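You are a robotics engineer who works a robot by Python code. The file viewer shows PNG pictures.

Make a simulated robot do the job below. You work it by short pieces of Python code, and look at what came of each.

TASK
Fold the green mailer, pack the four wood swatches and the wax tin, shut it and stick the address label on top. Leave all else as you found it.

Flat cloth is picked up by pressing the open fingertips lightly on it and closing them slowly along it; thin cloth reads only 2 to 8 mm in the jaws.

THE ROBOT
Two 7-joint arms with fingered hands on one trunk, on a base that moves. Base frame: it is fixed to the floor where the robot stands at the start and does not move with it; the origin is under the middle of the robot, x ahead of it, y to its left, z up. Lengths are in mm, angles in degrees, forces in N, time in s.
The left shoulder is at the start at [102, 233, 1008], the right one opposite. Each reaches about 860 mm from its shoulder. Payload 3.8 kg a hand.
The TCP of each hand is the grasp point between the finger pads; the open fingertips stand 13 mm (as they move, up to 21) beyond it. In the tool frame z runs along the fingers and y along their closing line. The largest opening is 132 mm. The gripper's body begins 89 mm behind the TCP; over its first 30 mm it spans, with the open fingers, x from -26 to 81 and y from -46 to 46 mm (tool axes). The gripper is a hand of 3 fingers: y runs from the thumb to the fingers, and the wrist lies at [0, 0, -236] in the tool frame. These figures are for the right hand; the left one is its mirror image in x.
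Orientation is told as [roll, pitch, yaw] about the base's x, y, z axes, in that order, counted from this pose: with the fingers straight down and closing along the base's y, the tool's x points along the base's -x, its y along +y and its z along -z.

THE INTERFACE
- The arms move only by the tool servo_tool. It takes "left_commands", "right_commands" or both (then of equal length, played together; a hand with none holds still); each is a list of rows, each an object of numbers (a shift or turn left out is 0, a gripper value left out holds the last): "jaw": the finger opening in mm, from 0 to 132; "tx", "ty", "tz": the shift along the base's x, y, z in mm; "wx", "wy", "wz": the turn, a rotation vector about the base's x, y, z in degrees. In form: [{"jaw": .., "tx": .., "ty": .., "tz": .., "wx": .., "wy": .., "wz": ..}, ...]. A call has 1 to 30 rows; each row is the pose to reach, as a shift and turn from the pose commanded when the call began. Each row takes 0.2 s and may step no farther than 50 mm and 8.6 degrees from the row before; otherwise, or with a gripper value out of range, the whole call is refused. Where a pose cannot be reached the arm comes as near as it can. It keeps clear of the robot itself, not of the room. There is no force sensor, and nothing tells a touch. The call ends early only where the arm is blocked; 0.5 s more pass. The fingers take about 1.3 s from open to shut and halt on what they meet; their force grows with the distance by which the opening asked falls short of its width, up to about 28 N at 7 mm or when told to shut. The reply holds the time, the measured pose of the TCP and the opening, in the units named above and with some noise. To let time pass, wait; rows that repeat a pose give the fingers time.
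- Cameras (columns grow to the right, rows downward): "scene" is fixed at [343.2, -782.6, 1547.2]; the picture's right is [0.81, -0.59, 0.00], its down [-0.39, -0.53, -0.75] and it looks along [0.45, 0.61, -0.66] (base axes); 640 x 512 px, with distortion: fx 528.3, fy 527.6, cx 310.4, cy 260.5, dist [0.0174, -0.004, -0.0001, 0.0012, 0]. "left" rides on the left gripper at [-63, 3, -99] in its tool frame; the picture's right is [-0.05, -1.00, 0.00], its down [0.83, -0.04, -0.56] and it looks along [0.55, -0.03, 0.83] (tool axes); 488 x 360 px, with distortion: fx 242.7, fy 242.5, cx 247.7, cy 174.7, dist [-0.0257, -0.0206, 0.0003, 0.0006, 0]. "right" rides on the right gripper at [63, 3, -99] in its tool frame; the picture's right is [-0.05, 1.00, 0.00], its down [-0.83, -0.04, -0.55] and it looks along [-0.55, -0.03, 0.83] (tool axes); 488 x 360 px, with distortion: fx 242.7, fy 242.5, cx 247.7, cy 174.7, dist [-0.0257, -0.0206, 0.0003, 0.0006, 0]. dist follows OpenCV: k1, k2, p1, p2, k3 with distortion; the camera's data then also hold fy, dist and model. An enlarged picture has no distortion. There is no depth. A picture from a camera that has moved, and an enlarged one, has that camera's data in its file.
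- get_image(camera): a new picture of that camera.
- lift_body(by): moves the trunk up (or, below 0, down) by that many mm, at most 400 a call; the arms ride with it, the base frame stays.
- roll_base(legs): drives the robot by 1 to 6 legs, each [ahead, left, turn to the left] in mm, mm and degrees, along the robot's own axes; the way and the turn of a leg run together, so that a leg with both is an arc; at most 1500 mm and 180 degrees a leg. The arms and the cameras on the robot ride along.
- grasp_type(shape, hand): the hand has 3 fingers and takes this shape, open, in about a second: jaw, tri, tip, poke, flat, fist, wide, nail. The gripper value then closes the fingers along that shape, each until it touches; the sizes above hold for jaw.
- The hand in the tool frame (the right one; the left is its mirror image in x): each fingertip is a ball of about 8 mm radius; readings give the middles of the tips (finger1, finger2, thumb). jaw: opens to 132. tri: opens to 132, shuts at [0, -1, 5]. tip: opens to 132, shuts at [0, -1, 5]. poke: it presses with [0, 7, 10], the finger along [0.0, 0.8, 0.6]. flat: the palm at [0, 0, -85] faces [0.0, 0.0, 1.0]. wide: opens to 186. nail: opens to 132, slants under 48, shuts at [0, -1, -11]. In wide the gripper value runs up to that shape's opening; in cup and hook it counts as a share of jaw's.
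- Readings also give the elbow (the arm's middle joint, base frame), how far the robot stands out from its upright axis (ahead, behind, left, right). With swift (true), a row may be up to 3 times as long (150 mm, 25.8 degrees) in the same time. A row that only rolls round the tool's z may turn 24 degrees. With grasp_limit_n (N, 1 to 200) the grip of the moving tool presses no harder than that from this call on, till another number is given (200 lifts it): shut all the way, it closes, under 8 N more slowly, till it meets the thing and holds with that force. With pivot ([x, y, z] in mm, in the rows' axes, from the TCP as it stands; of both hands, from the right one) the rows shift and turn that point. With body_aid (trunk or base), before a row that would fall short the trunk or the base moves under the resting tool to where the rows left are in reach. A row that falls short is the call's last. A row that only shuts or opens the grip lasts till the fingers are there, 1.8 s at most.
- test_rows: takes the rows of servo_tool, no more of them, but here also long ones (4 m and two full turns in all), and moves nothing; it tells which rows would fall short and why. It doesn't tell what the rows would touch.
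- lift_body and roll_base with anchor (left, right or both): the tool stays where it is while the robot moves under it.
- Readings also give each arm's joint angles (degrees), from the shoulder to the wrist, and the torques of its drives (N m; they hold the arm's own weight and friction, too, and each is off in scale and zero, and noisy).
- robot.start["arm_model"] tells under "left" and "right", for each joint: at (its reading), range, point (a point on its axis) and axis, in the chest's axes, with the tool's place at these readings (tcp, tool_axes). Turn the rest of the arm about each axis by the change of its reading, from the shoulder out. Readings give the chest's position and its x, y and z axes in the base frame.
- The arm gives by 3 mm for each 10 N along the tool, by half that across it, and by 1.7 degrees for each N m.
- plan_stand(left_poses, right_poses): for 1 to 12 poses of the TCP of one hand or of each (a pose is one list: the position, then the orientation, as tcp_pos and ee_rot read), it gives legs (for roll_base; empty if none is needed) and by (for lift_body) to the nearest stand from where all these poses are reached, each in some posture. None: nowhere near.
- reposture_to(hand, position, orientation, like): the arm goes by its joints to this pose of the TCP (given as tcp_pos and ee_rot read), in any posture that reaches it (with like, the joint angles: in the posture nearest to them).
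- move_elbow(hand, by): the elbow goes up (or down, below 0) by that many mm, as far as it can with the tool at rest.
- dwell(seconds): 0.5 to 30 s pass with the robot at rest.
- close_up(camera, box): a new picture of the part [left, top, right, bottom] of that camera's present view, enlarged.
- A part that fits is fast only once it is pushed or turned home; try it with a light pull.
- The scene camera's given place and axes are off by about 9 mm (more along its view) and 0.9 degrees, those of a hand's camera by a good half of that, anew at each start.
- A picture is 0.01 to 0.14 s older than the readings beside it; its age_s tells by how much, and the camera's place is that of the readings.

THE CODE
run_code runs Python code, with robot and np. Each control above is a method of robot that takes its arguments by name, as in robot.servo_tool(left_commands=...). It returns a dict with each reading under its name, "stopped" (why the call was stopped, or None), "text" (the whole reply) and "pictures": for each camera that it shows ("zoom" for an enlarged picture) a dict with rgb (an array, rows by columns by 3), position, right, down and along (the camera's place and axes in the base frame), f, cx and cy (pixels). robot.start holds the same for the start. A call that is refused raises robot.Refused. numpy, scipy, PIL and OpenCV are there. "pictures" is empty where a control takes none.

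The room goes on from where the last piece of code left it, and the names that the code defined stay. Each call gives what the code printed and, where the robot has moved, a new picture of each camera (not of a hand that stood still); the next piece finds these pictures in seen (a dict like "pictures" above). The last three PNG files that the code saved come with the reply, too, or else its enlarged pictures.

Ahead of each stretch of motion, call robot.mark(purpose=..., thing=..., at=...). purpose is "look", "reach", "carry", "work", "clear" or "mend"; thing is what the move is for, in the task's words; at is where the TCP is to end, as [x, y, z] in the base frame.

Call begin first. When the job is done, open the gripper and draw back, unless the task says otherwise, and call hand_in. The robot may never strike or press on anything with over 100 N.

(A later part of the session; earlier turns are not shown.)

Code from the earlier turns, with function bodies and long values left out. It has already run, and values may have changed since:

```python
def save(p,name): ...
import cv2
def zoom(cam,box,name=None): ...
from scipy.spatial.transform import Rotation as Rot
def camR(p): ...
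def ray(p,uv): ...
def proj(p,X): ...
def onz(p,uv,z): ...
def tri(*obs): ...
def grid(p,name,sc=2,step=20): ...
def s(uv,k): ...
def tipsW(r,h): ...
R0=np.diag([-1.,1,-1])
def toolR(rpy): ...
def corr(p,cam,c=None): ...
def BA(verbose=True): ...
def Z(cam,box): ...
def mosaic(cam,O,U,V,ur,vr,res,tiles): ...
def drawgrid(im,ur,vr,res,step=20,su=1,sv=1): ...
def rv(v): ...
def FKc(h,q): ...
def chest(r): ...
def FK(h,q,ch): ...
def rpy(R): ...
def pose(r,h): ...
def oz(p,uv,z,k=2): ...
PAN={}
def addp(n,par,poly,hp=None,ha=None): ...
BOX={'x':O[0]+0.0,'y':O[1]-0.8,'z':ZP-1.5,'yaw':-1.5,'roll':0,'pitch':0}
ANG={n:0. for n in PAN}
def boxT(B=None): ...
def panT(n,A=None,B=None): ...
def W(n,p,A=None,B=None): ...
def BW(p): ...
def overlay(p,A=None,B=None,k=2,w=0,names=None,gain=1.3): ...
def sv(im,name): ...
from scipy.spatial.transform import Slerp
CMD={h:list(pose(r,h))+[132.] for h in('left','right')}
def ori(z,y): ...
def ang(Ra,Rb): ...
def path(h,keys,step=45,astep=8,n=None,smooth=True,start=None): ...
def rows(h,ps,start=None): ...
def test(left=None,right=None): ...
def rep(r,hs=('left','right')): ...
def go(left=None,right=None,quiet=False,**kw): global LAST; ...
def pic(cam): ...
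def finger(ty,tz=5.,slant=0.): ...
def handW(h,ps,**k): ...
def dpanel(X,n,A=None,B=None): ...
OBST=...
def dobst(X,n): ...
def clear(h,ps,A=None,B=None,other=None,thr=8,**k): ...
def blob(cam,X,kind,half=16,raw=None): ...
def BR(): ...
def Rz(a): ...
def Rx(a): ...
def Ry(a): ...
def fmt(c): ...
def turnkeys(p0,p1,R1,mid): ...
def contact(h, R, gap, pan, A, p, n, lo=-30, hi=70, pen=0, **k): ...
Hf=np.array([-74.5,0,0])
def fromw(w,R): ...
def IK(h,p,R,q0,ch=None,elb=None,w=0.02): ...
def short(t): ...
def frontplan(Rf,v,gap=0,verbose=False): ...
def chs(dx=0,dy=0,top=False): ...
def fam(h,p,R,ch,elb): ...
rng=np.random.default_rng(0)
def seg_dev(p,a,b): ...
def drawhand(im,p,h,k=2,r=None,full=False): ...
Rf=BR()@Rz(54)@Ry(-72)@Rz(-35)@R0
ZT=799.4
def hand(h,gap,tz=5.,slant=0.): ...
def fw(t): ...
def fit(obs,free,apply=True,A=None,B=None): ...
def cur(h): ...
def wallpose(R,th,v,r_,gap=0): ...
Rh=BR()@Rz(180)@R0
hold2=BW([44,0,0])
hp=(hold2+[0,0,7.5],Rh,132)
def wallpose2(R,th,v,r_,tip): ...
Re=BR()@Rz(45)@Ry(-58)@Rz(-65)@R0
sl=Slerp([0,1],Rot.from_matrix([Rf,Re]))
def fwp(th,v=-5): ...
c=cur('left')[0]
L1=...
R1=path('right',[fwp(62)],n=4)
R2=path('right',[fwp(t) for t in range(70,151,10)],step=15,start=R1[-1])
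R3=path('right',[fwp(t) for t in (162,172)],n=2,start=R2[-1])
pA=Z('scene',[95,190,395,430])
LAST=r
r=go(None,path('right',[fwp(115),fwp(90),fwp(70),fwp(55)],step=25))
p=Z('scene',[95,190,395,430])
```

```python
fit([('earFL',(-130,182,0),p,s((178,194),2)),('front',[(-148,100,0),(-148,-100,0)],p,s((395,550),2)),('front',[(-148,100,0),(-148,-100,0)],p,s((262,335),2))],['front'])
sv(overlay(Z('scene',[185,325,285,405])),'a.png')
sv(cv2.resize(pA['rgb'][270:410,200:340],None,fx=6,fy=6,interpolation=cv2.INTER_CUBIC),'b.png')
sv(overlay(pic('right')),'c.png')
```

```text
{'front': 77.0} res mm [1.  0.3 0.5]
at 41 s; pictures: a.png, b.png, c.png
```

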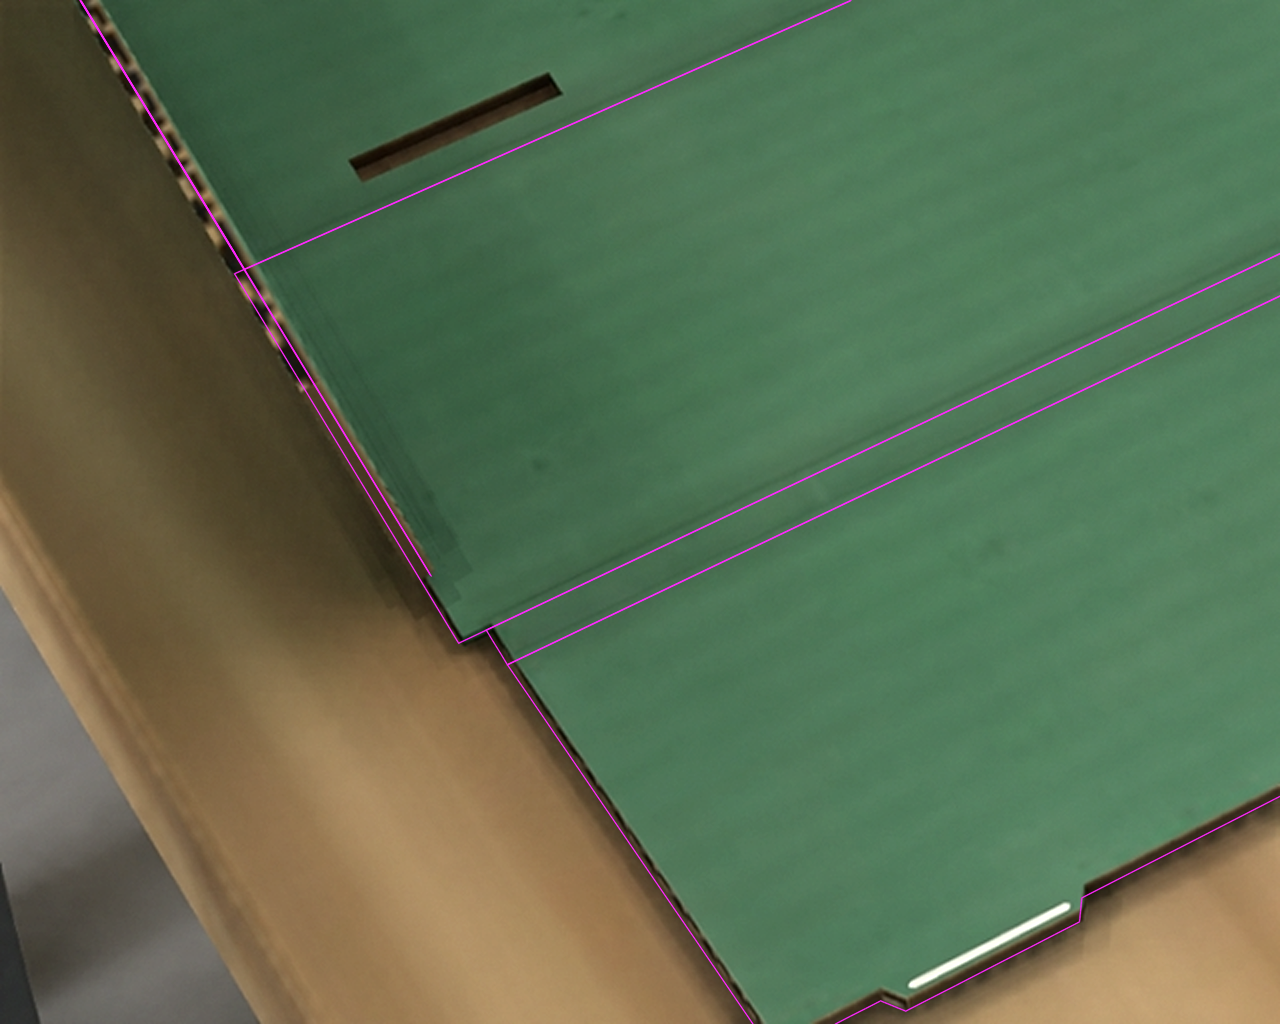

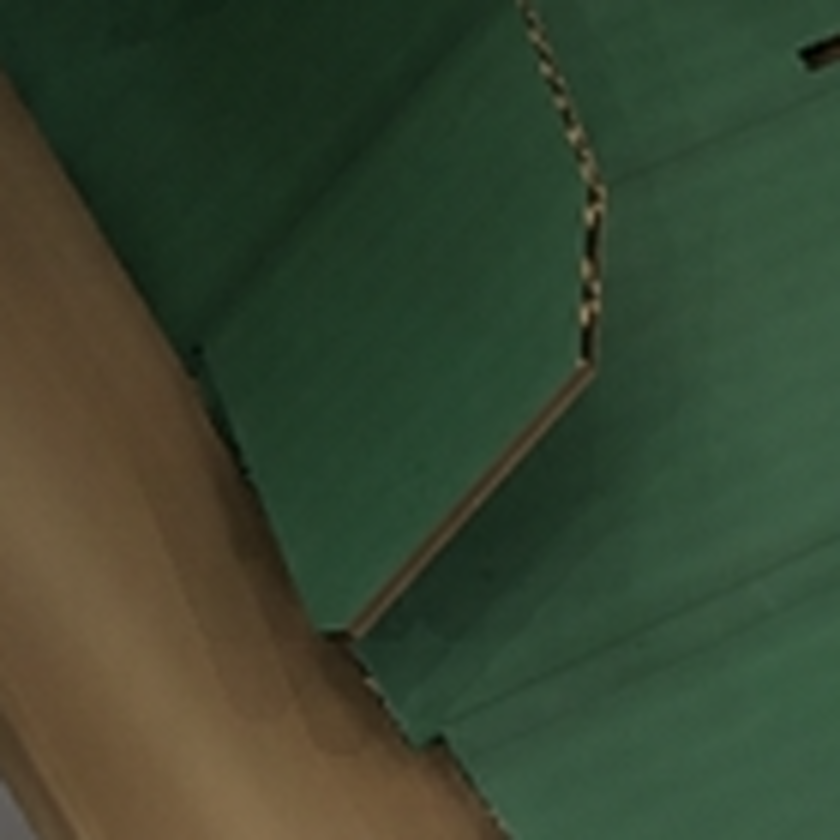

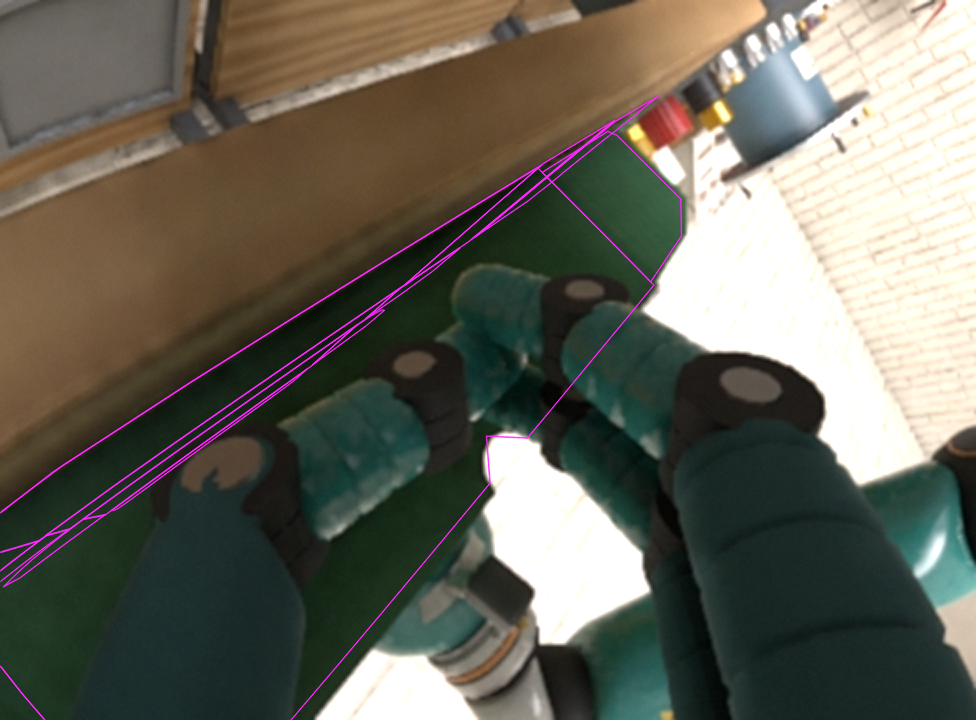

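```python
from scipy.optimize import minimize
t1=Z('scene',[185,365,285,445]); t2=Z('scene',[95,215,175,279]); t3=Z('scene',[130,280,230,360])
im=mosaic('scene',[0,0,ZT],[0,-1,0],[-1,0,0],(-260,400),(-570,-480),0.45,[Z('scene',[90,210,300,440]),t1,t2])
sv(drawgrid(im,(-260,400),(-570,-480),0.45,20,-1,-1),'a.png')
CONV={n:PAN[n][1][:,:2].copy() for n in PAN}
for n in CONV:
    hull=cv2.convexHull(CONV[n].astype(np.float32))[:,0,:].astype(float); CONV[n]=hull
def dpoly(L,poly):
    a=poly; b=np.roll(poly,-1,0); e=b-a
    d=L[:,None,:2]-a[None]; t=np.clip((d*e).sum(2)/(e*e).sum(1),0,1)
    dist=np.linalg.norm(d-t[...,None]*e,axis=2).min(1)
    cr=e[None,:,0]*d[...,1]-e[None,:,1]*d[...,0]
    inside=(cr>=0).all(1)|(cr<=0).all(1)
    return np.where(inside,0,dist)
def rotax(ax,a):
    a=np.radians(a); K=np.array([[0,-ax[2],ax[1]],[ax[2],0,-ax[0]],[-ax[1],ax[0],0]]); return np.eye(3)+np.sin(a)*K+(1-np.cos(a))*K@K
def allT(A,B=None,T0=None):
    T={'base':T0 or boxT(B)}
    for n,(par,poly,hp,ha) in PAN.items():
        if par is None: continue
        R,t=T[par]; Ri=rotax(ha,A[n]); T[n]=(R@Ri,R@(hp-Ri@hp)+t)
    return T
def dpanel(X,n,A=None,B=None,T=None):
    R,t=T[n] if T else panT(n,A,B); L=(X-t)@R
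    return np.hypot(dpoly(L,CONV[n]),np.maximum(np.abs(L[:,2])-1.5,0))
CL={'front':225,'back':225,'lid':209,'tuck':199}
for sn in 'LR': CL.update({'earF'+sn:68,'earB'+sn:68,'side'+sn:152,'strip'+sn:148,'inner'+sn:144,'dust'+sn:136})
KM=1.33; RHO=0.5e-6*9.81
AREA={n:cv2.contourArea(CONV[n].astype(np.float32)) for n in PAN}
CEN={}
for n in PAN:
    m=cv2.moments(CONV[n].astype(np.float32)); CEN[n]=np.array([m['m10']/m['m00'],m['m01']/m['m00'],0])
REF={n:0. for n in CL}; REF['front']=77.
def cre(th,ref):
    # energy (N mm) per unit stiffness, and new ref
    y=20+abs(ref)/1.5; d=th-ref
    if abs(d)<=y: return .5*np.radians(d)**2,ref
    ex=abs(d)-y; return .5*np.radians(y)**2+np.radians(y)*np.radians(ex)+.2*np.radians(ex)**2, ref+np.sign(d)*.6*ex
def settle(A,ref,free,hands,B=None,panels=None,extra=None):
    T0=boxT(B); X=np.vstack([h[0] for h in hands]) if hands else np.zeros((0,3)); rr=np.concatenate([h[1] for h in hands]) if hands else np.zeros(0)
    panels=panels or free
    T=allT(A,T0=T0); near={n:np.nonzero(dpanel(X,n,T=T)-rr<25)[0] if len(X) else [] for n in panels}
    def E(x):
        a=dict(A); a.update(zip(free,x)); T=allT(a,T0=T0); e=0
        for n in free: e+=KM*CL[n]*cre(a[n],ref[n])[0]
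        for n in panels:
            R,t=T[n]; e+=RHO*AREA[n]*(R[2]@CEN[n]+t[2]-800)
            V=PAN[n][1]@R.T+t; m=V[:,0]>521+0.05*(V[:,1]+90); e+=2*(np.maximum(800.9-V[m,2],0)**2).sum()
            i=near[n]
            if len(i): e+=2*(np.maximum(rr[i]-dpanel(X[i],n,T=T),0)**2).sum()
        if extra: e+=extra(T)
        return e
    res=minimize(E,[A[n] for n in free],method='L-BFGS-B',bounds=[(A[n]-14,A[n]+14) for n in free],options=dict(eps=1e-3,maxiter=80))
    a=dict(A); a.update(zip(free,res.x)); rf=dict(ref)
    for n in free: rf[n]=cre(a[n],ref[n])[1]
    return a,rf
print(sum(AREA.values())*RHO)
```

```text
0.916950003004303
at 43 s; pictures: a.png
```

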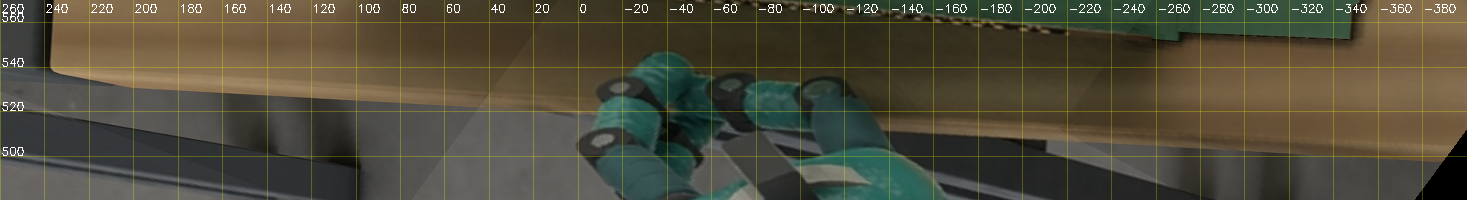

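```python
OBST['table']=((520+400,-90-22,ZT-15),(400,900,15),-3.15)
B1=dict(BOX,x=554.,y=-74.,yaw=-3.15)
def tilted(B,beta,ue=-33):
    R,t=boxT(B); piv=t+R@np.array([ue,0,-1.5]); Rn=R@Ry(-beta); tn=piv-Rn@np.array([ue,0,-1.5])
    return dict(B,x=tn[0],y=tn[1],z=tn[2],pitch=-beta)
Bt=tilted(B1,18)
fr=['back','lid','tuck','dustR','earBR']; pn=fr+['dustL','earBL']
A=dict(ANG); rf=dict(REF)
for i in range(2): A,rf=settle(A,rf,fr,[],Bt,pn)
print({k:round(A[k],1) for k in fr}, W('dustR',[240,-168,0],A,Bt), W('tuck',[361,0,0],A,Bt))
RB=boxT(B1)[0]
def o_x(a,x):
    a=np.array(a,float); a/=np.linalg.norm(a); x=np.array(x,float); x-=a*(x@a); x/=np.linalg.norm(x); return np.array([x,np.cross(a,x),a]).T
def tipon(pan,lp,A,B,R,tip=(12,.5,2.5),off=10):
    return W(pan,[lp[0],lp[1],-off],A,B)-R@np.array(tip)
def bk(th,lid,pan,lp,a,x,B=None,dust=0,off=10):
    R=RB@o_x(a,x); return (tipon(pan,lp,dict(ANG,back=th,lid=lid,dustR=dust),B or B1,R,off=off),R,0)
K=[bk(14,6,'dustR',(232,-143),(.2,.87,-.45),(0,0,1),dust=0,off=22),
   bk(30,14,'dustR',(215,-135),(.05,.89,-.45),(-.5,0,1),dust=0,off=16),
   bk(48,14,'dustR',(185,-120),(-.15,.88,-.45),(-.8,0,.7),dust=0,off=14),
   bk(62,8,'lid',(160,-103),(-.26,.86,-.44),(-.9,0,.45),off=12),
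   bk(76,0,'back',(136,-96),(-.27,.86,-.44),(-1,0,.25)),
   bk(92,0,'back',(135,-94),(-.2,.87,-.45),(-1,0,0)),
   bk(110,0,'back',(135,-94),(-.1,.85,-.5),(-1,0,0)),
   bk(126,0,'back',(135,-94),(-.02,.8,-.6),(-1,0,0)),
   bk(140,0,'back',(135,-94),(0,.77,-.64),(-1,0,0))]
Rh2=RB@Ry(-33)@Rx(0)@Rz(180)@R0
def holder(B,u,v,pitch,press=0,gap=132):
    R=boxT(B)[0]@Ry(-pitch)@Rz(180)@R0
    tips=np.array([[-12.4,74.6,4.9],[12.2,73.3,4.9],[-.3,-75.4,3.9]])
    if gap!=132: tips[:,1]=np.sign(tips[:,1])*(gap/2+8)
    n=boxT(B)[0][:,2]
    for it in range(3):
        hh=(tips@R.T)@n; d=hh[2]-hh[:2].min(); R=rv(-boxT(B)[0][:,0]*np.degrees(d/(gap+16)))@R
    hh=(tips@R.T)@n
    return (W('base',[u,v,1.5+8-hh.min()-press],ANG,B),R,gap)
hp=holder(B1,-10,10,33)
print(hp[0],fmt(clear('left',hp,ANG,B1,thr=20)))
PP=path('right',K[1:],start=K[0],step=12)
A=dict(ANG,back=20,lid=10); rf=dict(REF); sh=np.array([190,-325,1110])
for ps in [K[0]]*2+PP:
    A,rf=settle(A,rf,fr,[handW('right',ps),handW('left',hp)],B1,pn); wr=ps[0]-236*ps[1][:,2]
    print(ps[0],[round(A[k]) for k in fr],round(np.linalg.norm(wr-sh)),fmt(clear('right',ps,A,B1,other=hp,thr=4)),'|',fmt([c for c in clear('left',hp,A,B1,thr=3) if c[0] not in('base','table')]))
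print({k:round(rf[k]) for k in fr})
```

```text
{'back': np.float64(-9.9), 'lid': np.float64(-5.6), 'tuck': np.float64(-0.5), 'dustR': np.float64(-0.3), 'earBR': np.float64(-0.5)} [ 777.9 -254.6  848. ] [907.8 -93.5 852.9]
[544.6 -63.5 817.6] base/thtip:-1 front/body:9 table/thtip:2
[ 775.5 -236.7  817.1] [6, -4, 0, 0, 0] 571 dustR/f2.2:-10 disp/flange:-14 label/wrist:-12 table/f2tip:-3 | 
[ 775.5 -236.7  817.1] [10, 6, 0, 12, 0] 571 dustR/f1.4:-0 disp/flange:-14 label/wrist:-12 table/f2tip:-3 | 
[ 771.5 -236.   830.5] [0, 0, 0, 0, 0] 570 disp/flange:-6 label/wrist:1 | 
[ 766.4 -234.4  842.5] [0, 0, 0, 0, 0] 569 disp/flange:4 | 
[ 760.3 -232.1  852.6] [0, 0, 0, 0, 0] 567  | 
[ 753.5 -229.3  860.4] [0, 0, 0, 0, 0] 565  | 
[ 746.1 -226.3  865.6] [0, 0, 0, 0, 0] 565  | 
[ 736.8 -222.   869.7] [0, 0, 0, 0, 0] 567  | 
[ 726.  -216.5  873.1] [0, 0, 0, 0, 0] 566  | 
[ 715.2 -210.4  875.1] [0, 0, 0, 0, 0] 566  | 
[ 705.6 -204.   875.1] [0, 0, 0, 0, 0] 566  | 
[ 696.7 -196.3  873. ] [0, 0, 0, 0, 0] 565  | 
[ 687.8 -189.   869.8] [0, 0, 0, 0, 0] 565  | 
[ 678.5 -183.8  865.5] [0, 0, 0, 0, 0] 561  | 
[ 668.7 -179.7  858.6] [0, 0, 0, 0, 0] 554  | 
[ 658.9 -176.6  855.1] [0, 0, 0, 0, 0] 545  | 
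[ 649.6 -174.   859.3] [0, 0, 0, 0, 0] 525  | 
[ 639.3 -173.3  861.3] [0, 0, 0, 0, 0] 503  | 
[ 627.3 -173.4  861.4] [0, 0, 0, 0, 0] 476  | 
[ 615.8 -173.3  859.8] [0, 0, 0, 0, 0] 448  | 
[ 604.9 -173.1  855.4] [0, 0, 0, 0, 0] 425  | 
[ 595.2 -172.7  848.7] [0, 0, 0, 0, 0] 411  | 
{'back': 0, 'lid': 0, 'tuck': 0, 'dustR': 0, 'earBR': 0}
at 43 s; pictures: none, as the robot has not moved
```

```python
Bt=tilted(B1,25)
At=dict(ANG)
for i in range(2): At,_=settle(At,REF,fr,[],Bt,pn)
print({k:round(At[k],1) for k in fr}, W('dustR',[240,-168,0],At,Bt))
K=[bk(20,14,'dustR',(232,-141),(.25,.86,-.45),(0,0,1),dust=0,off=24),
   bk(33,16,'dustR',(215,-135),(.08,.88,-.47),(-.5,0,1),dust=0,off=18),
   bk(48,14,'dustR',(185,-120),(-.15,.87,-.47),(-.8,0,.7),dust=0,off=14),
   bk(62,8,'lid',(160,-103),(-.26,.85,-.46),(-.9,0,.45),off=12),
   bk(76,0,'back',(136,-96),(-.27,.85,-.46),(-1,0,.25)),
   bk(92,0,'back',(135,-94),(-.2,.86,-.47),(-1,0,0)),
   bk(110,0,'back',(135,-94),(-.1,.85,-.5),(-1,0,0)),
   bk(126,0,'back',(135,-94),(-.02,.8,-.6),(-1,0,0)),
   bk(140,0,'back',(135,-94),(0,.77,-.64),(-1,0,0))]
print('entry under tilted',fmt(clear('right',K[0],At,Bt,thr=12)))
PP=path('right',K[1:],start=K[0],step=9)
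A=dict(ANG,back=28,lid=16); rf=dict(REF)
for ps in [K[0]]*2+PP:
    A,rf=settle(A,rf,fr,[handW('right',ps),handW('left',hp)],B1,pn); wr=ps[0]-236*ps[1][:,2]
    print(ps[0],[round(A[k]) for k in fr],round(np.linalg.norm(wr-sh)),fmt(clear('right',ps,A,B1,other=hp,thr=4)),'|',fmt([c for c in clear('left',hp,A,B1,thr=3) if c[0] not in('base','table')]))
print({k:round(rf[k]) for k in fr})
```

```text
{'back': np.float64(-9.8), 'lid': np.float64(-5.5), 'tuck': np.float64(-0.5), 'dustR': np.float64(-0.3), 'earBR': np.float64(-0.4)} [ 769.9 -254.1  880.7]
entry under tilted dustR/f1.5:3 disp/flange:11 label/wrist:15
[ 769.5 -234.3  843.5] [14, 2, 0, 0, 0] 545 dustR/f2.2:-10 | 
[ 769.5 -234.3  843.5] [0, 0, 0, 0, 0] 545  | 
[ 764.9 -233.8  851.9] [0, 0, 0, 0, 0] 547  | 
[ 759.8 -232.6  859.5] [0, 0, 0, 0, 0] 548  | 
[ 754.2 -230.8  865.7] [0, 0, 0, 0, 0] 549  | 
[ 748.3 -228.7  870. ] [0, 0, 0, 0, 0] 550  | 
[ 741.9 -226.4  872.1] [0, 0, 0, 0, 0] 552  | 
[ 734.5 -222.8  873.4] [0, 0, 0, 0, 0] 556  | 
[ 726.6 -218.1  874.5] [0, 0, 0, 0, 0] 559  | 
[ 718.5 -213.   875.2] [0, 0, 0, 0, 0] 562  | 
[ 710.8 -207.9  875.5] [0, 0, 0, 0, 0] 565  | 
[ 703.8 -202.5  875. ] [0, 0, 0, 0, 0] 564  | 
[ 697.1 -196.6  873.3] [0, 0, 0, 0, 0] 564  | 
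[ 690.4 -191.   870.9] [0, 0, 0, 0, 0] 564  | 
[ 683.5 -186.4  868.2] [0, 0, 0, 0, 0] 564  | 
[ 676.4 -182.9  864. ] [0, 0, 0, 0, 0] 558  | 
[ 669.1 -179.9  858.7] [0, 0, 0, 0, 0] 553  | 
[ 661.5 -177.4  855.3] [0, 0, 0, 0, 0] 547  | 
[ 653.7 -175.1  857. ] [0, 0, 0, 0, 0] 533  | 
[ 645.4 -173.4  861. ] [0, 0, 0, 0, 0] 515  | 
[ 636.7 -173.3  861.3] [0, 0, 0, 0, 0] 496  | 
[ 627.7 -173.4  861.4] [0, 0, 0, 0, 0] 476  | 
[ 618.9 -173.3  860.7] [0, 0, 0, 0, 0] 456  | 
[ 610.4 -173.2  857.8] [0, 0, 0, 0, 0] 435  | 
[ 602.5 -173.1  854. ] [0, 0, 0, 0, 0] 421  | 
[ 595.2 -172.7  848.7] [0, 0, 0, 0, 0] 411  | 
{'back': 0, 'lid': 0, 'tuck': 0, 'dustR': 0, 'earBR': 0}
at 43 s; pictures: none, as the robot has not moved
```

```python
def settle(A,ref,free,hands,B=None,panels=None,extra=None,bd=2.0,iters=12):
    T0=boxT(B); X=np.vstack([h[0] for h in hands]) if hands else np.zeros((0,3)); rr=np.concatenate([h[1] for h in hands]) if hands else np.zeros(0)
    panels=panels or free; A=dict(A)
    T=allT(A,T0=T0); near={n:np.nonzero(dpanel(X,n,T=T)-rr<45)[0] if len(X) else [] for n in panels}
    def E(x):
        a=dict(A); a.update(zip(free,x)); T=allT(a,T0=T0); e=0
        for n in free: e+=KM*CL[n]*cre(a[n],ref[n])[0]
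        for n in panels:
            R,t=T[n]; e+=RHO*AREA[n]*(R[2]@CEN[n]+t[2]-800)
            V=PAN[n][1]@R.T+t; m=V[:,0]>521+0.05*(V[:,1]+90); e+=2*(np.maximum(800.9-V[m,2],0)**2).sum()
            i=near[n]
            if len(i): e+=2*(np.maximum(rr[i]-dpanel(X[i],n,T=T),0)**2).sum()
        if extra: e+=extra(T)
        return e
    x=np.array([A[n] for n in free],float)
    for it in range(iters):
        res=minimize(E,x,method='L-BFGS-B',bounds=[(v-bd,v+bd) for v in x],options=dict(eps=1e-3,maxiter=25))
        d=np.abs(res.x-x).max(); x=res.x
        if d<bd*.9: break
    a=dict(A); a.update(zip(free,[float(v) for v in x])); rf=dict(ref)
    for n in free: rf[n]=cre(a[n],ref[n])[1]
    return a,rf
B1=dict(BOX,x=555.5,y=-60.,yaw=-3.15); Bt=tilted(B1,26)
def backkeys(B):
    return [bk(21,14,'dustR',(232,-143),(.25,.84,-.48),(0,0,1),B,off=24),
   bk(33,16,'dustR',(215,-135),(.08,.87,-.48),(-.5,0,1),B,off=18),
   bk(48,14,'dustR',(185,-120),(-.15,.87,-.47),(-.8,0,.7),B,off=14),
   bk(62,8,'lid',(160,-103),(-.26,.85,-.46),(-.9,0,.45),B,off=12),
   bk(76,0,'back',(136,-96),(-.27,.85,-.46),(-1,0,.25),B),
   bk(92,0,'back',(135,-94),(-.2,.86,-.47),(-1,0,0),B),
   bk(110,0,'back',(135,-94),(-.1,.85,-.5),(-1,0,0),B),
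   bk(126,0,'back',(135,-94),(-.02,.8,-.6),(-1,0,0),B),
   bk(140,0,'back',(135,-94),(0,.77,-.64),(-1,0,0),B)]
K=backkeys(B1); hp=holder(B1,-10,5,33)
print('entry under tilted',fmt(clear('right',K[0],At,Bt,thr=12)))
PP=path('right',K[1:],start=K[0],step=7)
A=dict(ANG,back=28,lid=16); rf=dict(REF)
for ps in [K[0]]+PP:
    A,rf=settle(A,rf,fr,[handW('right',ps),handW('left',hp)],B1,pn); wr=ps[0]-236*ps[1][:,2]
    print(ps[0],[round(A[k]) for k in fr],round(np.linalg.norm(wr-sh)),fmt(clear('right',ps,A,B1,other=hp,thr=4)),'|',fmt([c for c in clear('left',hp,A,B1,thr=3) if c[0] not in('base','table')]))
print({k:round(rf[k]) for k in fr})
```

```text
entry under tilted dustR/f1.4:4 disp/flange:25 label/wrist:26
[ 769.8 -222.5  846.4] [17, 10, 0, 17, 0] 540 dustR/f1.3:-0 | 
[ 765.7 -221.4  853.2] [19, 11, 0, 17, 0] 541 dustR/f1.3:-0 | 
[ 761.3 -219.9  859.4] [21, 12, 0, 18, 0] 543 dustR/f1.3:-0 | 
[ 756.7 -218.1  864.8] [24, 13, 0, 18, 0] 545 dustR/f1.3:-0 | 
[ 751.9 -216.1  868.9] [26, 13, 0, 18, 0] 547 dustR/f1.3:-0 | 
[ 746.8 -213.9  871.4] [28, 13, 0, 18, 0] 548 dustR/f1.3:-0 | 
[ 741.4 -211.3  872.6] [30, 14, 0, 19, 0] 551 dustR/f1.3:-0 | 
[ 735.5 -208.2  873.6] [32, 14, 0, 19, 0] 554 dustR/f1.3:-0 | 
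[ 729.4 -204.7  874.4] [35, 13, 0, 17, 0] 557 dustR/f1.3:-0 | 
[ 723.1 -200.9  875. ] [39, 13, 0, 15, 0] 560 dustR/f1.1:-0 | 
[ 717.  -196.9  875.4] [42, 12, 0, 13, 0] 562 dustR/f1.1:-0 | 
[ 711.2 -193.1  875.5] [46, 12, 0, 11, 0] 564 dustR/f1.1:-0 | 
[ 705.7 -188.9  875. ] [49, 11, 0, 10, 0] 564 dustR/f1.1:-0 | 
[ 700.4 -184.3  873.8] [52, 10, 0, 8, 0] 564 lid/f1tip:2 dustR/f1.1:-0 | 
[ 695.2 -179.7  872.1] [55, 9, 0, 6, 0] 564 lid/f1tip:1 dustR/f1.1:-0 | 
[ 690.  -175.5  870.1] [58, 7, 0, 4, 0] 564 lid/f1tip:-0 dustR/f1.1:-0 | 
[ 684.5 -172.1  868. ] [61, 6, 0, 3, 0] 563 lid/f1tip:-0 dustR/f1.1:-0 | 
[ 679.  -169.4  864.8] [64, 3, 0, 1, 0] 559 back/f1tip:2 lid/f1.1:-0 dustR/f1.1:-0 | 
[ 673.3 -166.9  860.6] [67, 0, 0, 1, 0] 555 back/f1tip:0 lid/f1.1:-0 earBR/f1.1:3 dustR/f1.1:-0 | 
[ 667.5 -164.8  856.9] [71, -1, 0, 0, 0] 550 back/f1.1:-0 lid/f1.1:-0 earBR/f1.2:1 dustR/body:-0 | 
[ 661.5 -163.   855.1] [75, -2, 0, 0, 0] 546 back/f1tip:-0 lid/f1.2:2 earBR/f1.2:1 dustR/f1.4:2 | 
[ 655.4 -161.2  856.9] [81, -1, 0, 0, 0] 533 back/f1tip:-1 lid/f1.2:3 earBR/f1.2:2 dustR/f1.4:2 | 
[ 649.  -159.7  860.3] [87, 0, 0, 0, 0] 520 back/f1tip:-1 lid/f1.2:3 earBR/f1.2:2 dustR/f1.4:3 | 
[ 642.4 -159.3  861.3] [94, 0, 0, 0, 0] 506 back/f1tip:-1 lid/f1.2:3 earBR/f1.2:3 | 
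[ 635.4 -159.3  861.4] [100, 1, 0, 0, 0] 490 back/f1tip:-1 lid/f1.2:4 earBR/f1.2:3 | 
[ 628.4 -159.4  861.4] [106, 2, 0, 0, 0] 474 back/f1tip:-1 lid/f1.2:4 earBR/f1.2:3 | 
[ 621.5 -159.3  861. ] [113, 2, 0, 0, 0] 458 back/f1tip:-1 lid/f1.2:4 earBR/f1.2:3 | 
[ 614.8 -159.3  858.9] [119, 3, 0, 0, 0] 442 back/f1tip:-1 lid/f1.1:4 earBR/f1.2:4 dustR/cam:-0 | 
[ 608.3 -159.2  856.3] [125, -4, 0, -10, 0] 428 back/f1tip:-2 lid/f1.1:4 dustR/cam:-0 | 
[ 602.4 -159.   852.9] [132, -7, 0, -16, 0] 420 back/f1tip:-2 lid/f1.1:4 dustR/cam:-0 | tuck/wrist:-0
[ 596.7 -158.7  848.7] [136, -12, -3, -15, 0] 412 back/f1tip:-4 lid/f1.1:3 earBR/f1.2:4 dustR/cam:-0 other:f2.1/f1tip:29 | lid/backbox:-1 tuck/wrist:1
{'back': 70, 'lid': 0, 'tuck': 0, 'dustR': 0, 'earBR': 0}
at 43 s; pictures: none, as the robot has not moved
```

```python
h0=holder(BOX,-47,0,0,press=3.5); c=CMD['left']
up=np.array([0,0,12.])
L1=path('left',[(np.array([c[0][0],c[0][1],822.]),c[1],132),(h0[0]+up,h0[1],132),h0],n=8)
stg=(K[0][0]+np.array([-14,-52,4.]),K[0][1],0)
Rm=Slerp([0,1],Rot.from_matrix([CMD['right'][1],stg[1]]))
R1=path('right',[(np.array([505,-150,880.]),Rm(.12).as_matrix(),0),(np.array([560,-260,925.]),Rm(.45).as_matrix(),0),(np.array([680,-290,900.]),Rm(.85).as_matrix(),0),stg],step=35)
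h1=holder(B1,-47,0,0,press=3.0)
L2=path('left',[h1],start=h0,step=15)
L3=[holder(tilted(B1,b),-47,0,0,press=3.0) for b in (5,10,15,20,26)]
L1=[CMD['left']]*2+L1; L1+= [L1[-1]]*max(0,len(R1)-len(L1))
for a,b in zip(L1,R1): print(b[0],round(np.linalg.norm(b[0]-236*b[1][:,2]-sh)),fmt(clear('right',b,other=a,thr=15)),'|',a[0],fmt(clear('left',a,thr=6)))
print(len(L1),len(R1)); print(short(test(L1+L2+L3,R1+[R1[-1]]*(len(L1)-len(R1)+len(L2)+len(L3)))))
print(fmt(clear('right',stg,At,Bt,thr=25)),L3[-1][0])
```

```text
[ 509.2 -116.1  857.6] 255  | [683.2 -93.4 807.5] base/f1tip:-8 table/f1tip:-5
[ 505.2 -142.8  876. ] 235  | [683.2 -93.4 807.5] base/f1tip:-8 table/f1tip:-5
[ 506.3 -166.1  888.1] 226  | [683.2 -93.4 822. ] 
[ 511.9 -189.4  899.1] 226  | [677.  -92.9 822.5] 
[ 521.1 -211.6  909. ] 233  | [661.5 -91.6 822.8] 
[ 532.6 -231.4  917. ] 247  | [641.  -89.8 823.1] 
[ 545.3 -247.5  922.5] 263  | [620.1 -88.  823.2] 
[ 557.8 -258.6  924.9] 281  | [603.3 -86.6 823.3] 
[ 570.3 -265.6  924.6] 298  | [595.2 -85.9 823.3] 
[ 584.  -272.   923.2] 318  | [595.  -85.9 811.3] base/thtip:-5 table/thtip:-2
[ 599.1 -277.6  920.8] 339  | [595.  -85.9 811.3] base/thtip:-5 table/thtip:-2
[ 615.6 -282.4  917.4] 362  | [595.  -85.9 811.3] base/thtip:-5 table/thtip:-2
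[ 633.5 -286.2  913.1] 386  | [595.  -85.9 811.3] base/thtip:-5 table/thtip:-2
[ 652.8 -288.7  907.9] 411  | [595.  -85.9 811.3] base/thtip:-5 table/thtip:-2
[ 673.5 -289.9  901.9] 437  | [595.  -85.9 811.3] base/thtip:-5 table/thtip:-2
[ 696.9 -288.6  892.2] 466  | [595.  -85.9 811.3] base/thtip:-5 table/thtip:-2
[ 725.1 -282.7  873.2] 500 disp/body:26 label/backbox:16 | [595.  -85.9 811.3] base/thtip:-5 table/thtip:-2
[ 755.8 -274.5  850.4] 537 disp/backbox:-2 label/backbox:5 | [595.  -85.9 811.3] base/thtip:-5 table/thtip:-2
18 18
left hand would fall short: row 28, 29, 30 (row 28: joint 3, 7 at its end (1 is at the shoulder); short by 4.0 mm and 7.0 degrees; another posture of the arm reaches the last pose; with body_aid the robot looks for a place from which the rows are in reach) || right hand would fall short: row 2, 3, 4, 5, 6 (row 2: joint 4 at its end (1 is at the shoulder); short by 12.0 mm and 2.0 degrees; another posture of the arm reaches the last pose; with body_aid the robot looks for a place from which the rows are in reach)
disp/backbox:-2 label/backbox:5 [504.6 -57.2 804.4]
at 45 s; pictures: scene
```

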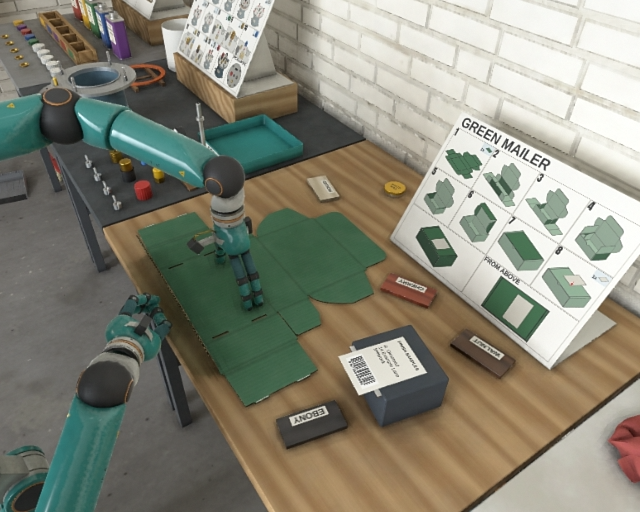

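```python
ch=chest(LAST); ql=np.array(LAST['left_joint angles'])
RB=boxT(B1)[0]
KL=[('h0',h0),('h1',h1),('tilt',L3[-1]),('hp',hp),('ears',(np.array([555,105,850.]),RB@ori((0,-.75,-.66),(-1,0,0)),0)),('sidestart',(np.array([555,67,885.]),RB@ori((0,-.97,-.25),(0,-.25,.97)),0)),('sideend',(np.array([555,52,845.]),RB@Rz(180)@R0,0)),('entry',(np.array([495,110,785.]),RB@o_x((.7,-.55,-.45),(0,0,-1)),0))]
for nm,ps in KL:
    out=[]
    for ez in (800,950,1100):
        q,e,el=IK('left',ps[0],ps[1],ql,elb=np.array([300,330,ez])); out.append('%s e%.0f el%s'%(np.round(q).astype(int),e,np.round(el).astype(int)))
    print(nm); print('   '+'\n   '.join(out))
```

```text
h0
   [  79   21  -40   92 -126  115  152] e0 el[466 161 936]
   [  83   25  -46   92 -119  110  156] e0 el[476 175 957]
   [102  36 -75  93 -96  86 164] e0 el[ 506  200 1069]
h1
   [ 146   32 -130  114  -66   36  172] e1 el[ 468  129 1280]
   [ 146   32 -130  114  -66   36  172] e1 el[ 468  128 1280]
   [ 146   32 -130  114  -66   36  172] e0 el[ 467  128 1281]
tilt
   [  67   30  -54  132 -149  115  172] e7 el[422 229 892]
   [  67   30  -54  132 -149  115  172] e7 el[422 229 892]
   [  67   30  -54  132 -149  115  172] e7 el[422 229 892]
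hp
   [  60   25  -46  131 -163  115  159] e0 el[394 216 859]
   [  68   32  -54  131 -154  111  171] e0 el[427 239 902]
   [  69   33  -55  131 -153  110  172] e0 el[431 241 908]
ears
   [ 42  34  13 107 -93 109  33] e0 el[314 310 845]
   [ 40  53  -2 106 -80  89  32] e0 el[303 384 905]
   [ 78  89 -71 108 -40  49   8] e0 el[ 332  438 1111]
sidestart
   [ 37  33  11 100 -73  94 117] e0 el[290 310 833]
   [ 37  55  -9 100 -53  73 106] e0 el[287 393 906]
   [ 84  85 -88 102   3  53  60] e0 el[ 352  427 1104]
sideend
   [  73   46  -36  115 -108  115  158] e0 el[438 301 964]
   [  73   46  -36  115 -108  115  158] e0 el[438 301 964]
   [ 96  61 -68 116 -93  89 163] e0 el[ 453  333 1091]
entry
   [  5  80 -26 137 164  16 -20] e0 el[ 172  467 1013]
   [ 25  90 -53 138 133  24  16] e0 el[ 229  470 1062]
   [ 100   86 -141  138  114   48   42] e0 el[ 347  428 1131]
at 45 s; pictures: none, as the robot has not moved
```

```python
ps0=(np.array([660,-92,870.]),CMD['left'][1]); qa,e,el=IK('left',*ps0,ql); print(qa,e)
best=[]
for it in range(500):
    st=np.array([rng.uniform(570,650),rng.uniform(-130,-50),rng.uniform(890,950)])
    Rs=Rz(rng.uniform(-90,10))@Ry(-rng.uniform(0,70)); Rs=rv(np.cross([0,0,-1],Rs@[0,0,-1])/max(np.linalg.norm(np.cross([0,0,-1],Rs@[0,0,-1])),1e-9)*np.degrees(np.arccos(-(Rs@[0,0,-1])[2])))@Rz(180)@R0
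    qs,e,el=IK('left',st,Rs,np.array([90,40,-60,100,rng.uniform(0,100),-50,0.]),elb=np.array([400,300,rng.uniform(1000,1400)]))
    if e>1 or qs[5]>-10 or qs[4]<-10: continue
    dev=0; zmin=1e4; L=0; pp=None
    for f in np.linspace(0,1,21):
        p_,R,pts,_=FK('left',qa+(qs-qa)*f,ch); dev=max(dev,seg_dev(p_,ps0[0],st)); X,rr,_=handW('left',(p_,R,132)); zmin=min(zmin,(X[:,2]-rr).min())
        if pp is not None: L+=np.linalg.norm(p_-pp)
        pp=p_
    best.append((dev,zmin,L,ang(Rs,Rh),st,Rs,qs,el))
best.sort(key=lambda b:b[0]+b[3]); print(len(best))
for b in best[:8]: print([round(float(x)) for x in b[:4]],b[4],np.round(b[5][:,2],2).tolist(),b[6],b[7])
```

```text
[118.8  34.2 -88.6  75.5 -78.7  80.1 150.3] 0.0027185657015503235
462
[102, 847, 275, 47] [586.6 -96.1 929.3] [0.4, -0.6, -0.69] [ 150.6   54.5 -134.3  128.8   12.   -17.6   78.5] [ 430.6  246.6 1305.9]
[108, 835, 292, 54] [ 647.2 -129.8  909.5] [0.43, -0.69, -0.59] [ 129.5   55.4 -116.6  115.8   16.   -16.8   62.8] [ 470.2  267.1 1217.7]
[117, 824, 276, 59] [649.6 -65.4 892.9] [0.55, -0.65, -0.52] [ 118.5   66.2 -111.7  123.1    3.2  -25.3   59.2] [ 446.8  330.3 1176.9]
[137, 844, 344, 48] [631.3 -85.6 914.6] [0.37, -0.65, -0.67] [ 135.3   61.5 -121.8  118.8   45.4  -11.2   35.1] [ 446.4  292.5 1243.4]
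[126, 828, 338, 62] [ 633.3 -115.5  911.1] [0.56, -0.68, -0.47] [ 112.3   61.3 -100.6  125.3    8.7  -34.    52.9] [ 463.6  313.4 1149.4]
[137, 831, 320, 57] [595.  -73.3 909.9] [0.59, -0.58, -0.55] [ 132.1   61.6 -122.8  136.1    3.4  -41.5   67.1] [ 450.4  297.1 1228.8]
[139, 833, 331, 59] [641.9 -75.2 919.4] [0.56, -0.64, -0.52] [ 117.7   67.4 -105.3  126.4   14.3  -29.5   48.8] [ 443.2  335.1 1177.4]
[153, 849, 408, 46] [613.8 -93.4 936.7] [0.42, -0.58, -0.7] [ 137.3   61.8 -116.2  124.5   51.3  -23.7   31.7] [ 442.   290.3 1254.3]
at 45 s; pictures: none, as the robot has not moved
```

```python
a0=K[0][1][:,2]
stg=(K[0][0]-a0*42+np.array([0,-4,2.]),K[0][1],0)
Rm=Slerp([0,1],Rot.from_matrix([CMD['right'][1],stg[1]]))
Ra=Rz(24)@CMD['right'][1]; Rb=Rz(14)@Rm(.5).as_matrix()
R1=path('right',[(np.array([518,-115,888.]),Ra,0),(np.array([580,-200,925.]),Rb,0),(np.array([690,-255,900.]),Rm(.9).as_matrix(),0),stg],step=40)
L1=path('left',[(np.array([683,-93,835.]),CMD['left'][1],132),(np.array([675,-93,880.]),CMD['left'][1],132)],n=4)
L1=[CMD['left']]*(len(R1)-4)+L1
for a,b in zip(L1,R1): print(b[0],round(np.linalg.norm(b[0]-236*b[1][:,2]-sh)),fmt(clear('right',b,other=a,thr=15)))
print(short(test(L1,R1)))
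for f in np.linspace(0,1,6): print(fmt(clear('right',(stg[0]+(K[0][0]-stg[0])*f,stg[1],0),At,Bt,thr=12)))
```

```text
[517.  -96.1 856.3] 284 
[ 517.4 -105.4  875.3] 293 front/th.7:13
[ 518.  -114.6  887.7] 313 front/th.7:10
[ 519.5 -124.   894.7] 307 front/th.7:15
[ 522.9 -133.5  901.1] 302 
[ 527.9 -143.   906.9] 300 
[ 534.2 -152.6  911.9] 301 
[ 541.6 -162.1  916.2] 304 
[ 549.8 -171.4  919.7] 309 
[ 558.7 -180.4  922.4] 315 
[ 567.8 -189.2  924.1] 324 
[ 577.1 -197.5  925. ] 334 
[ 586.4 -205.5  924.8] 343 
[ 596.4 -213.6  923.8] 353 
[ 607.3 -221.7  921.9] 365 
[ 619.5 -229.6  919.2] 377 
[ 633.4 -237.   915.8] 392 
[ 649.1 -243.7  911.5] 408 
[ 667.1 -249.6  906.5] 426 
[ 687.6 -254.5  900.7] 446 
[ 717.4 -258.3  888.4] 483 
[ 757.4 -261.2  868.6] 530 disp/backbox:16 label/backbox:25
every row is in reach
dustR/f1tip:6 disp/backbox:16 label/backbox:25
dustR/f1tip:2 disp/backbox:15 label/backbox:30
dustR/f1.1:1 disp/backbox:18 label/flange:30
dustR/f1.2:2 disp/backbox:23
dustR/f1.3:2 disp/flange:25 label/wrist:29
dustR/f1.4:4 disp/flange:25 label/wrist:26
at 47 s; pictures: scene
```

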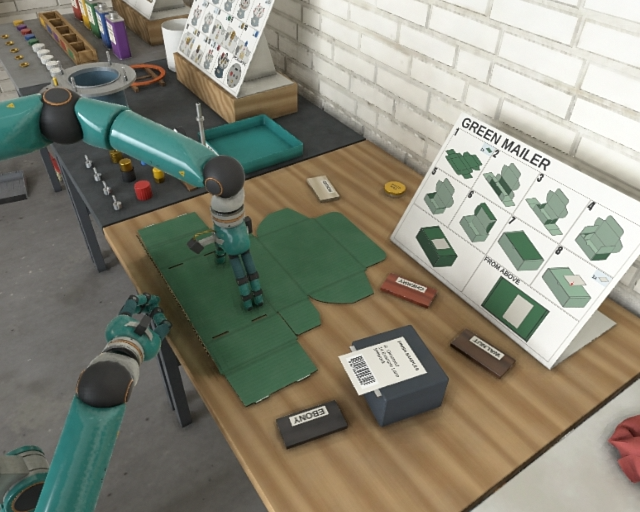

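```python
stg=(K[0][0]-a0*42+np.array([0,-10,6.]),K[0][1],0)
ps0=(np.array([660,-92,885.]),CMD['left'][1]); qa,e,el=IK('left',*ps0,ql)
best=[]
Xr,rr_,_=handW('right',stg); Xn,rn_,_=handW('right',cur('right'))
for it in range(450):
    st=np.array([rng.uniform(570,640),rng.uniform(-120,-50),rng.uniform(905,950)])
    d=Rz(rng.uniform(-80,-30))@Ry(-rng.uniform(20,60))@[0,0,-1]; ax=np.cross([0,0,-1],d); Rs=rv(ax/np.linalg.norm(ax)*np.degrees(np.arccos(-d[2])))@Rz(180)@R0
    qs,e,el=IK('left',st,Rs,np.array([120,55,-110,120,rng.uniform(30,100),-30,20.]),elb=np.array([430,300,rng.uniform(1100,1400)]))
    if e>1 or qs[5]>-17 or qs[4]<40: continue
    dev=0; zmin=1e4; L=0; pp=None; c1=c2=c3=1e3
    for f in np.linspace(0,1,21):
        p_,R,pts,_=FK('left',qa+(qs-qa)*f,ch); dev=max(dev,seg_dev(p_,ps0[0],st)); X,rr,_=handW('left',(p_,R,132)); zmin=min(zmin,(X[:,2]-rr).min())
        c1=min(c1,(np.linalg.norm(X[:,None]-Xr[None],axis=2)-rr[:,None]-rr_[None]).min()); c2=min(c2,(np.linalg.norm(X[:,None]-Xn[None],axis=2)-rr[:,None]-rn_[None]).min())
        c3=min(c3,(dpanel(X,'front')-rr).min(),(dpanel(X,'earFR')-rr).min())
        if pp is not None: L+=np.linalg.norm(p_-pp)
        pp=p_
    best.append((dev,zmin,L,ang(Rs,Rh),c1,c2,c3,st,Rs,qs,el))
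best.sort(key=lambda b:b[2]+2*b[3]); print(len(best))
for b in best[:8]: print([round(float(x)) for x in b[:7]],b[7],np.round(b[8][:,2],2).tolist(),b[9],b[10])
sv(np.zeros((8,8,3),np.uint8),'a.png')
```

```text
272
[172, 864, 399, 41, 115, 71, 29] [597.3 -57.  929.9] [0.44, -0.48, -0.76] [ 148.6   60.7 -128.6  129.4   49.4  -24.4   37.1] [ 422.2  278.4 1296. ]
[153, 864, 405, 43, 113, 68, 26] [ 594.9 -104.4  937.4] [0.41, -0.54, -0.74] [ 145.9   56.1 -122.9  126.2   50.2  -23.5   40.6] [ 438.5  255.1 1289.8]
[177, 866, 417, 37, 115, 65, 23] [591.3 -59.8 930.9] [0.4, -0.45, -0.8] [ 153.7   56.7 -132.7  127.9   58.8  -20.9   32.8] [ 417.2  255.7 1317.5]
[139, 854, 394, 53, 115, 68, 28] [ 596.9 -101.9  927.7] [0.35, -0.72, -0.6] [ 118.7   67.8 -100.8  125.8   49.3  -20.2   25.1] [ 441.6  334.6 1184.2]
[174, 864, 429, 38, 113, 56, 17] [579.3 -92.8 920.9] [0.43, -0.43, -0.8] [ 150.4   51.3 -126.8  128.8   51.3  -28.1   44. ] [ 435.8  227.1 1309. ]
[174, 862, 431, 40, 114, 73, 28] [607.2 -90.  919.3] [0.39, -0.5, -0.77] [ 142.8   56.6 -122.   123.3   58.6  -24.2   29.6] [ 444.8  260.4 1276.3]
[147, 859, 411, 51, 115, 75, 36] [ 612.9 -105.4  939.2] [0.39, -0.67, -0.64] [ 126.3   65.  -105.6  123.7   52.4  -22.2   25.8] [ 446.4  314.5 1212.4]
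[152, 858, 425, 44, 115, 50, 14] [ 573.9 -116.8  917.3] [0.28, -0.64, -0.72] [ 131.8   60.7 -111.4  125.2   61.4  -21.3   24.5] [ 453.3  289.4 1232.4]
at 47 s; pictures: a.png
```

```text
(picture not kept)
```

```python
bb=best[6]
R1=path('right',[(np.array([516,-115,890.]),Ra,0),(np.array([580,-200,925.]),Rb,0),(np.array([690,-262,905.]),Rm(.9).as_matrix(),0),stg],step=36,astep=8.4)
L1=path('left',[(np.array([682,-93,840.]),CMD['left'][1],132),(ps0[0],CMD['left'][1],132)],n=4)
L1=[CMD['left']]*(len(R1)-4)+L1
robot.mark(purpose='reach',thing='green mailer back wall',at=stg[0].tolist())
r=go(L1,R1)
robot.mark(purpose='reach',thing='green mailer base',at=h0[0].tolist())
r=robot.reposture_to(hand='left',position=bb[7].tolist(),orientation=rpy(bb[8]).tolist(),like=bb[9].tolist()); LAST=r
CMD['left']=[bb[7],bb[8],132.]; rep(r)
p=Z('scene',[95,190,395,430]); sv(overlay(p),'a.png')
```

```text
NOTE ["left joints allow a turn about the tool's z of: [320.0, -20.0]", "right joints allow a turn about the tool's z of: [140.0, -200.0]"]
left tcp [658.1 -93.9 884. ] err [-1.9 -1.9 -1. ] aerr [ 0.   0.  -0.1] gap 131.6 tips [[-12.4, 73.0, 5.3], [12.3, 74.4, 4.7], [-0.8, -75.3, 3.5]] 
    q [119.9, 34.9, -87.7, 76.2, -78.1, 81.4, 150.4] tau [18.32, 3.46, 7.14, -1.38, 0.11, 0.0, 0.07] elbow [509.0, 164.0, 1160.3]
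right tcp [ 757.2 -268.3  872. ] err [-0.2 -1.1 -0.6] aerr [ 0.2 -0.1  0. ] gap 0.1 tips [[12.2, 1.2, 3.4], [-11.8, 1.2, 4.5], [-0.4, -0.3, 1.5]] 
    q [60.1, 43.7, -7.6, 73.2, 95.9, -72.9, 30.3] tau [13.63, 9.28, 4.37, 4.25, 0.58, 0.54, 0.02] elbow [396.5, -498.3, 919.8]
t 51.8 stopped None chest [144.2, -90.2, 1100.7]
left tcp [ 614.3 -105.8  938.6] err [ 1.4 -0.4 -0.6] aerr [ 0.2  0.2 -0.2] gap 131.6 tips [[-11.1, 74.5, 5.7], [12.3, 74.4, 4.7], [-0.8, -75.3, 3.5]] 
    q [124.2, 64.9, -104.0, 123.4, 53.5, -22.9, 23.7] tau [14.05, 2.1, 6.14, -1.19, -0.18, 0.51, -0.03] elbow [446.3, 316.6, 1209.5]
right tcp [ 756.7 -268.1  870.4] err [-0.7 -0.9 -2.2] aerr [-0.  -0.1 -0.1] gap 0.1 tips [[12.2, 1.2, 3.4], [-11.8, 1.2, 4.5], [-0.4, -0.3, 1.5]] 
    q [59.5, 43.5, -7.8, 73.0, 95.7, -72.6, 30.0] tau [14.59, 9.24, 4.73, 4.07, 0.63, 0.43, 0.01] elbow [395.0, -499.0, 922.9]
t 55.6 stopped None chest [143.0, -89.3, 1104.0]
at 56 s; pictures: scene, right, left, a.png
```

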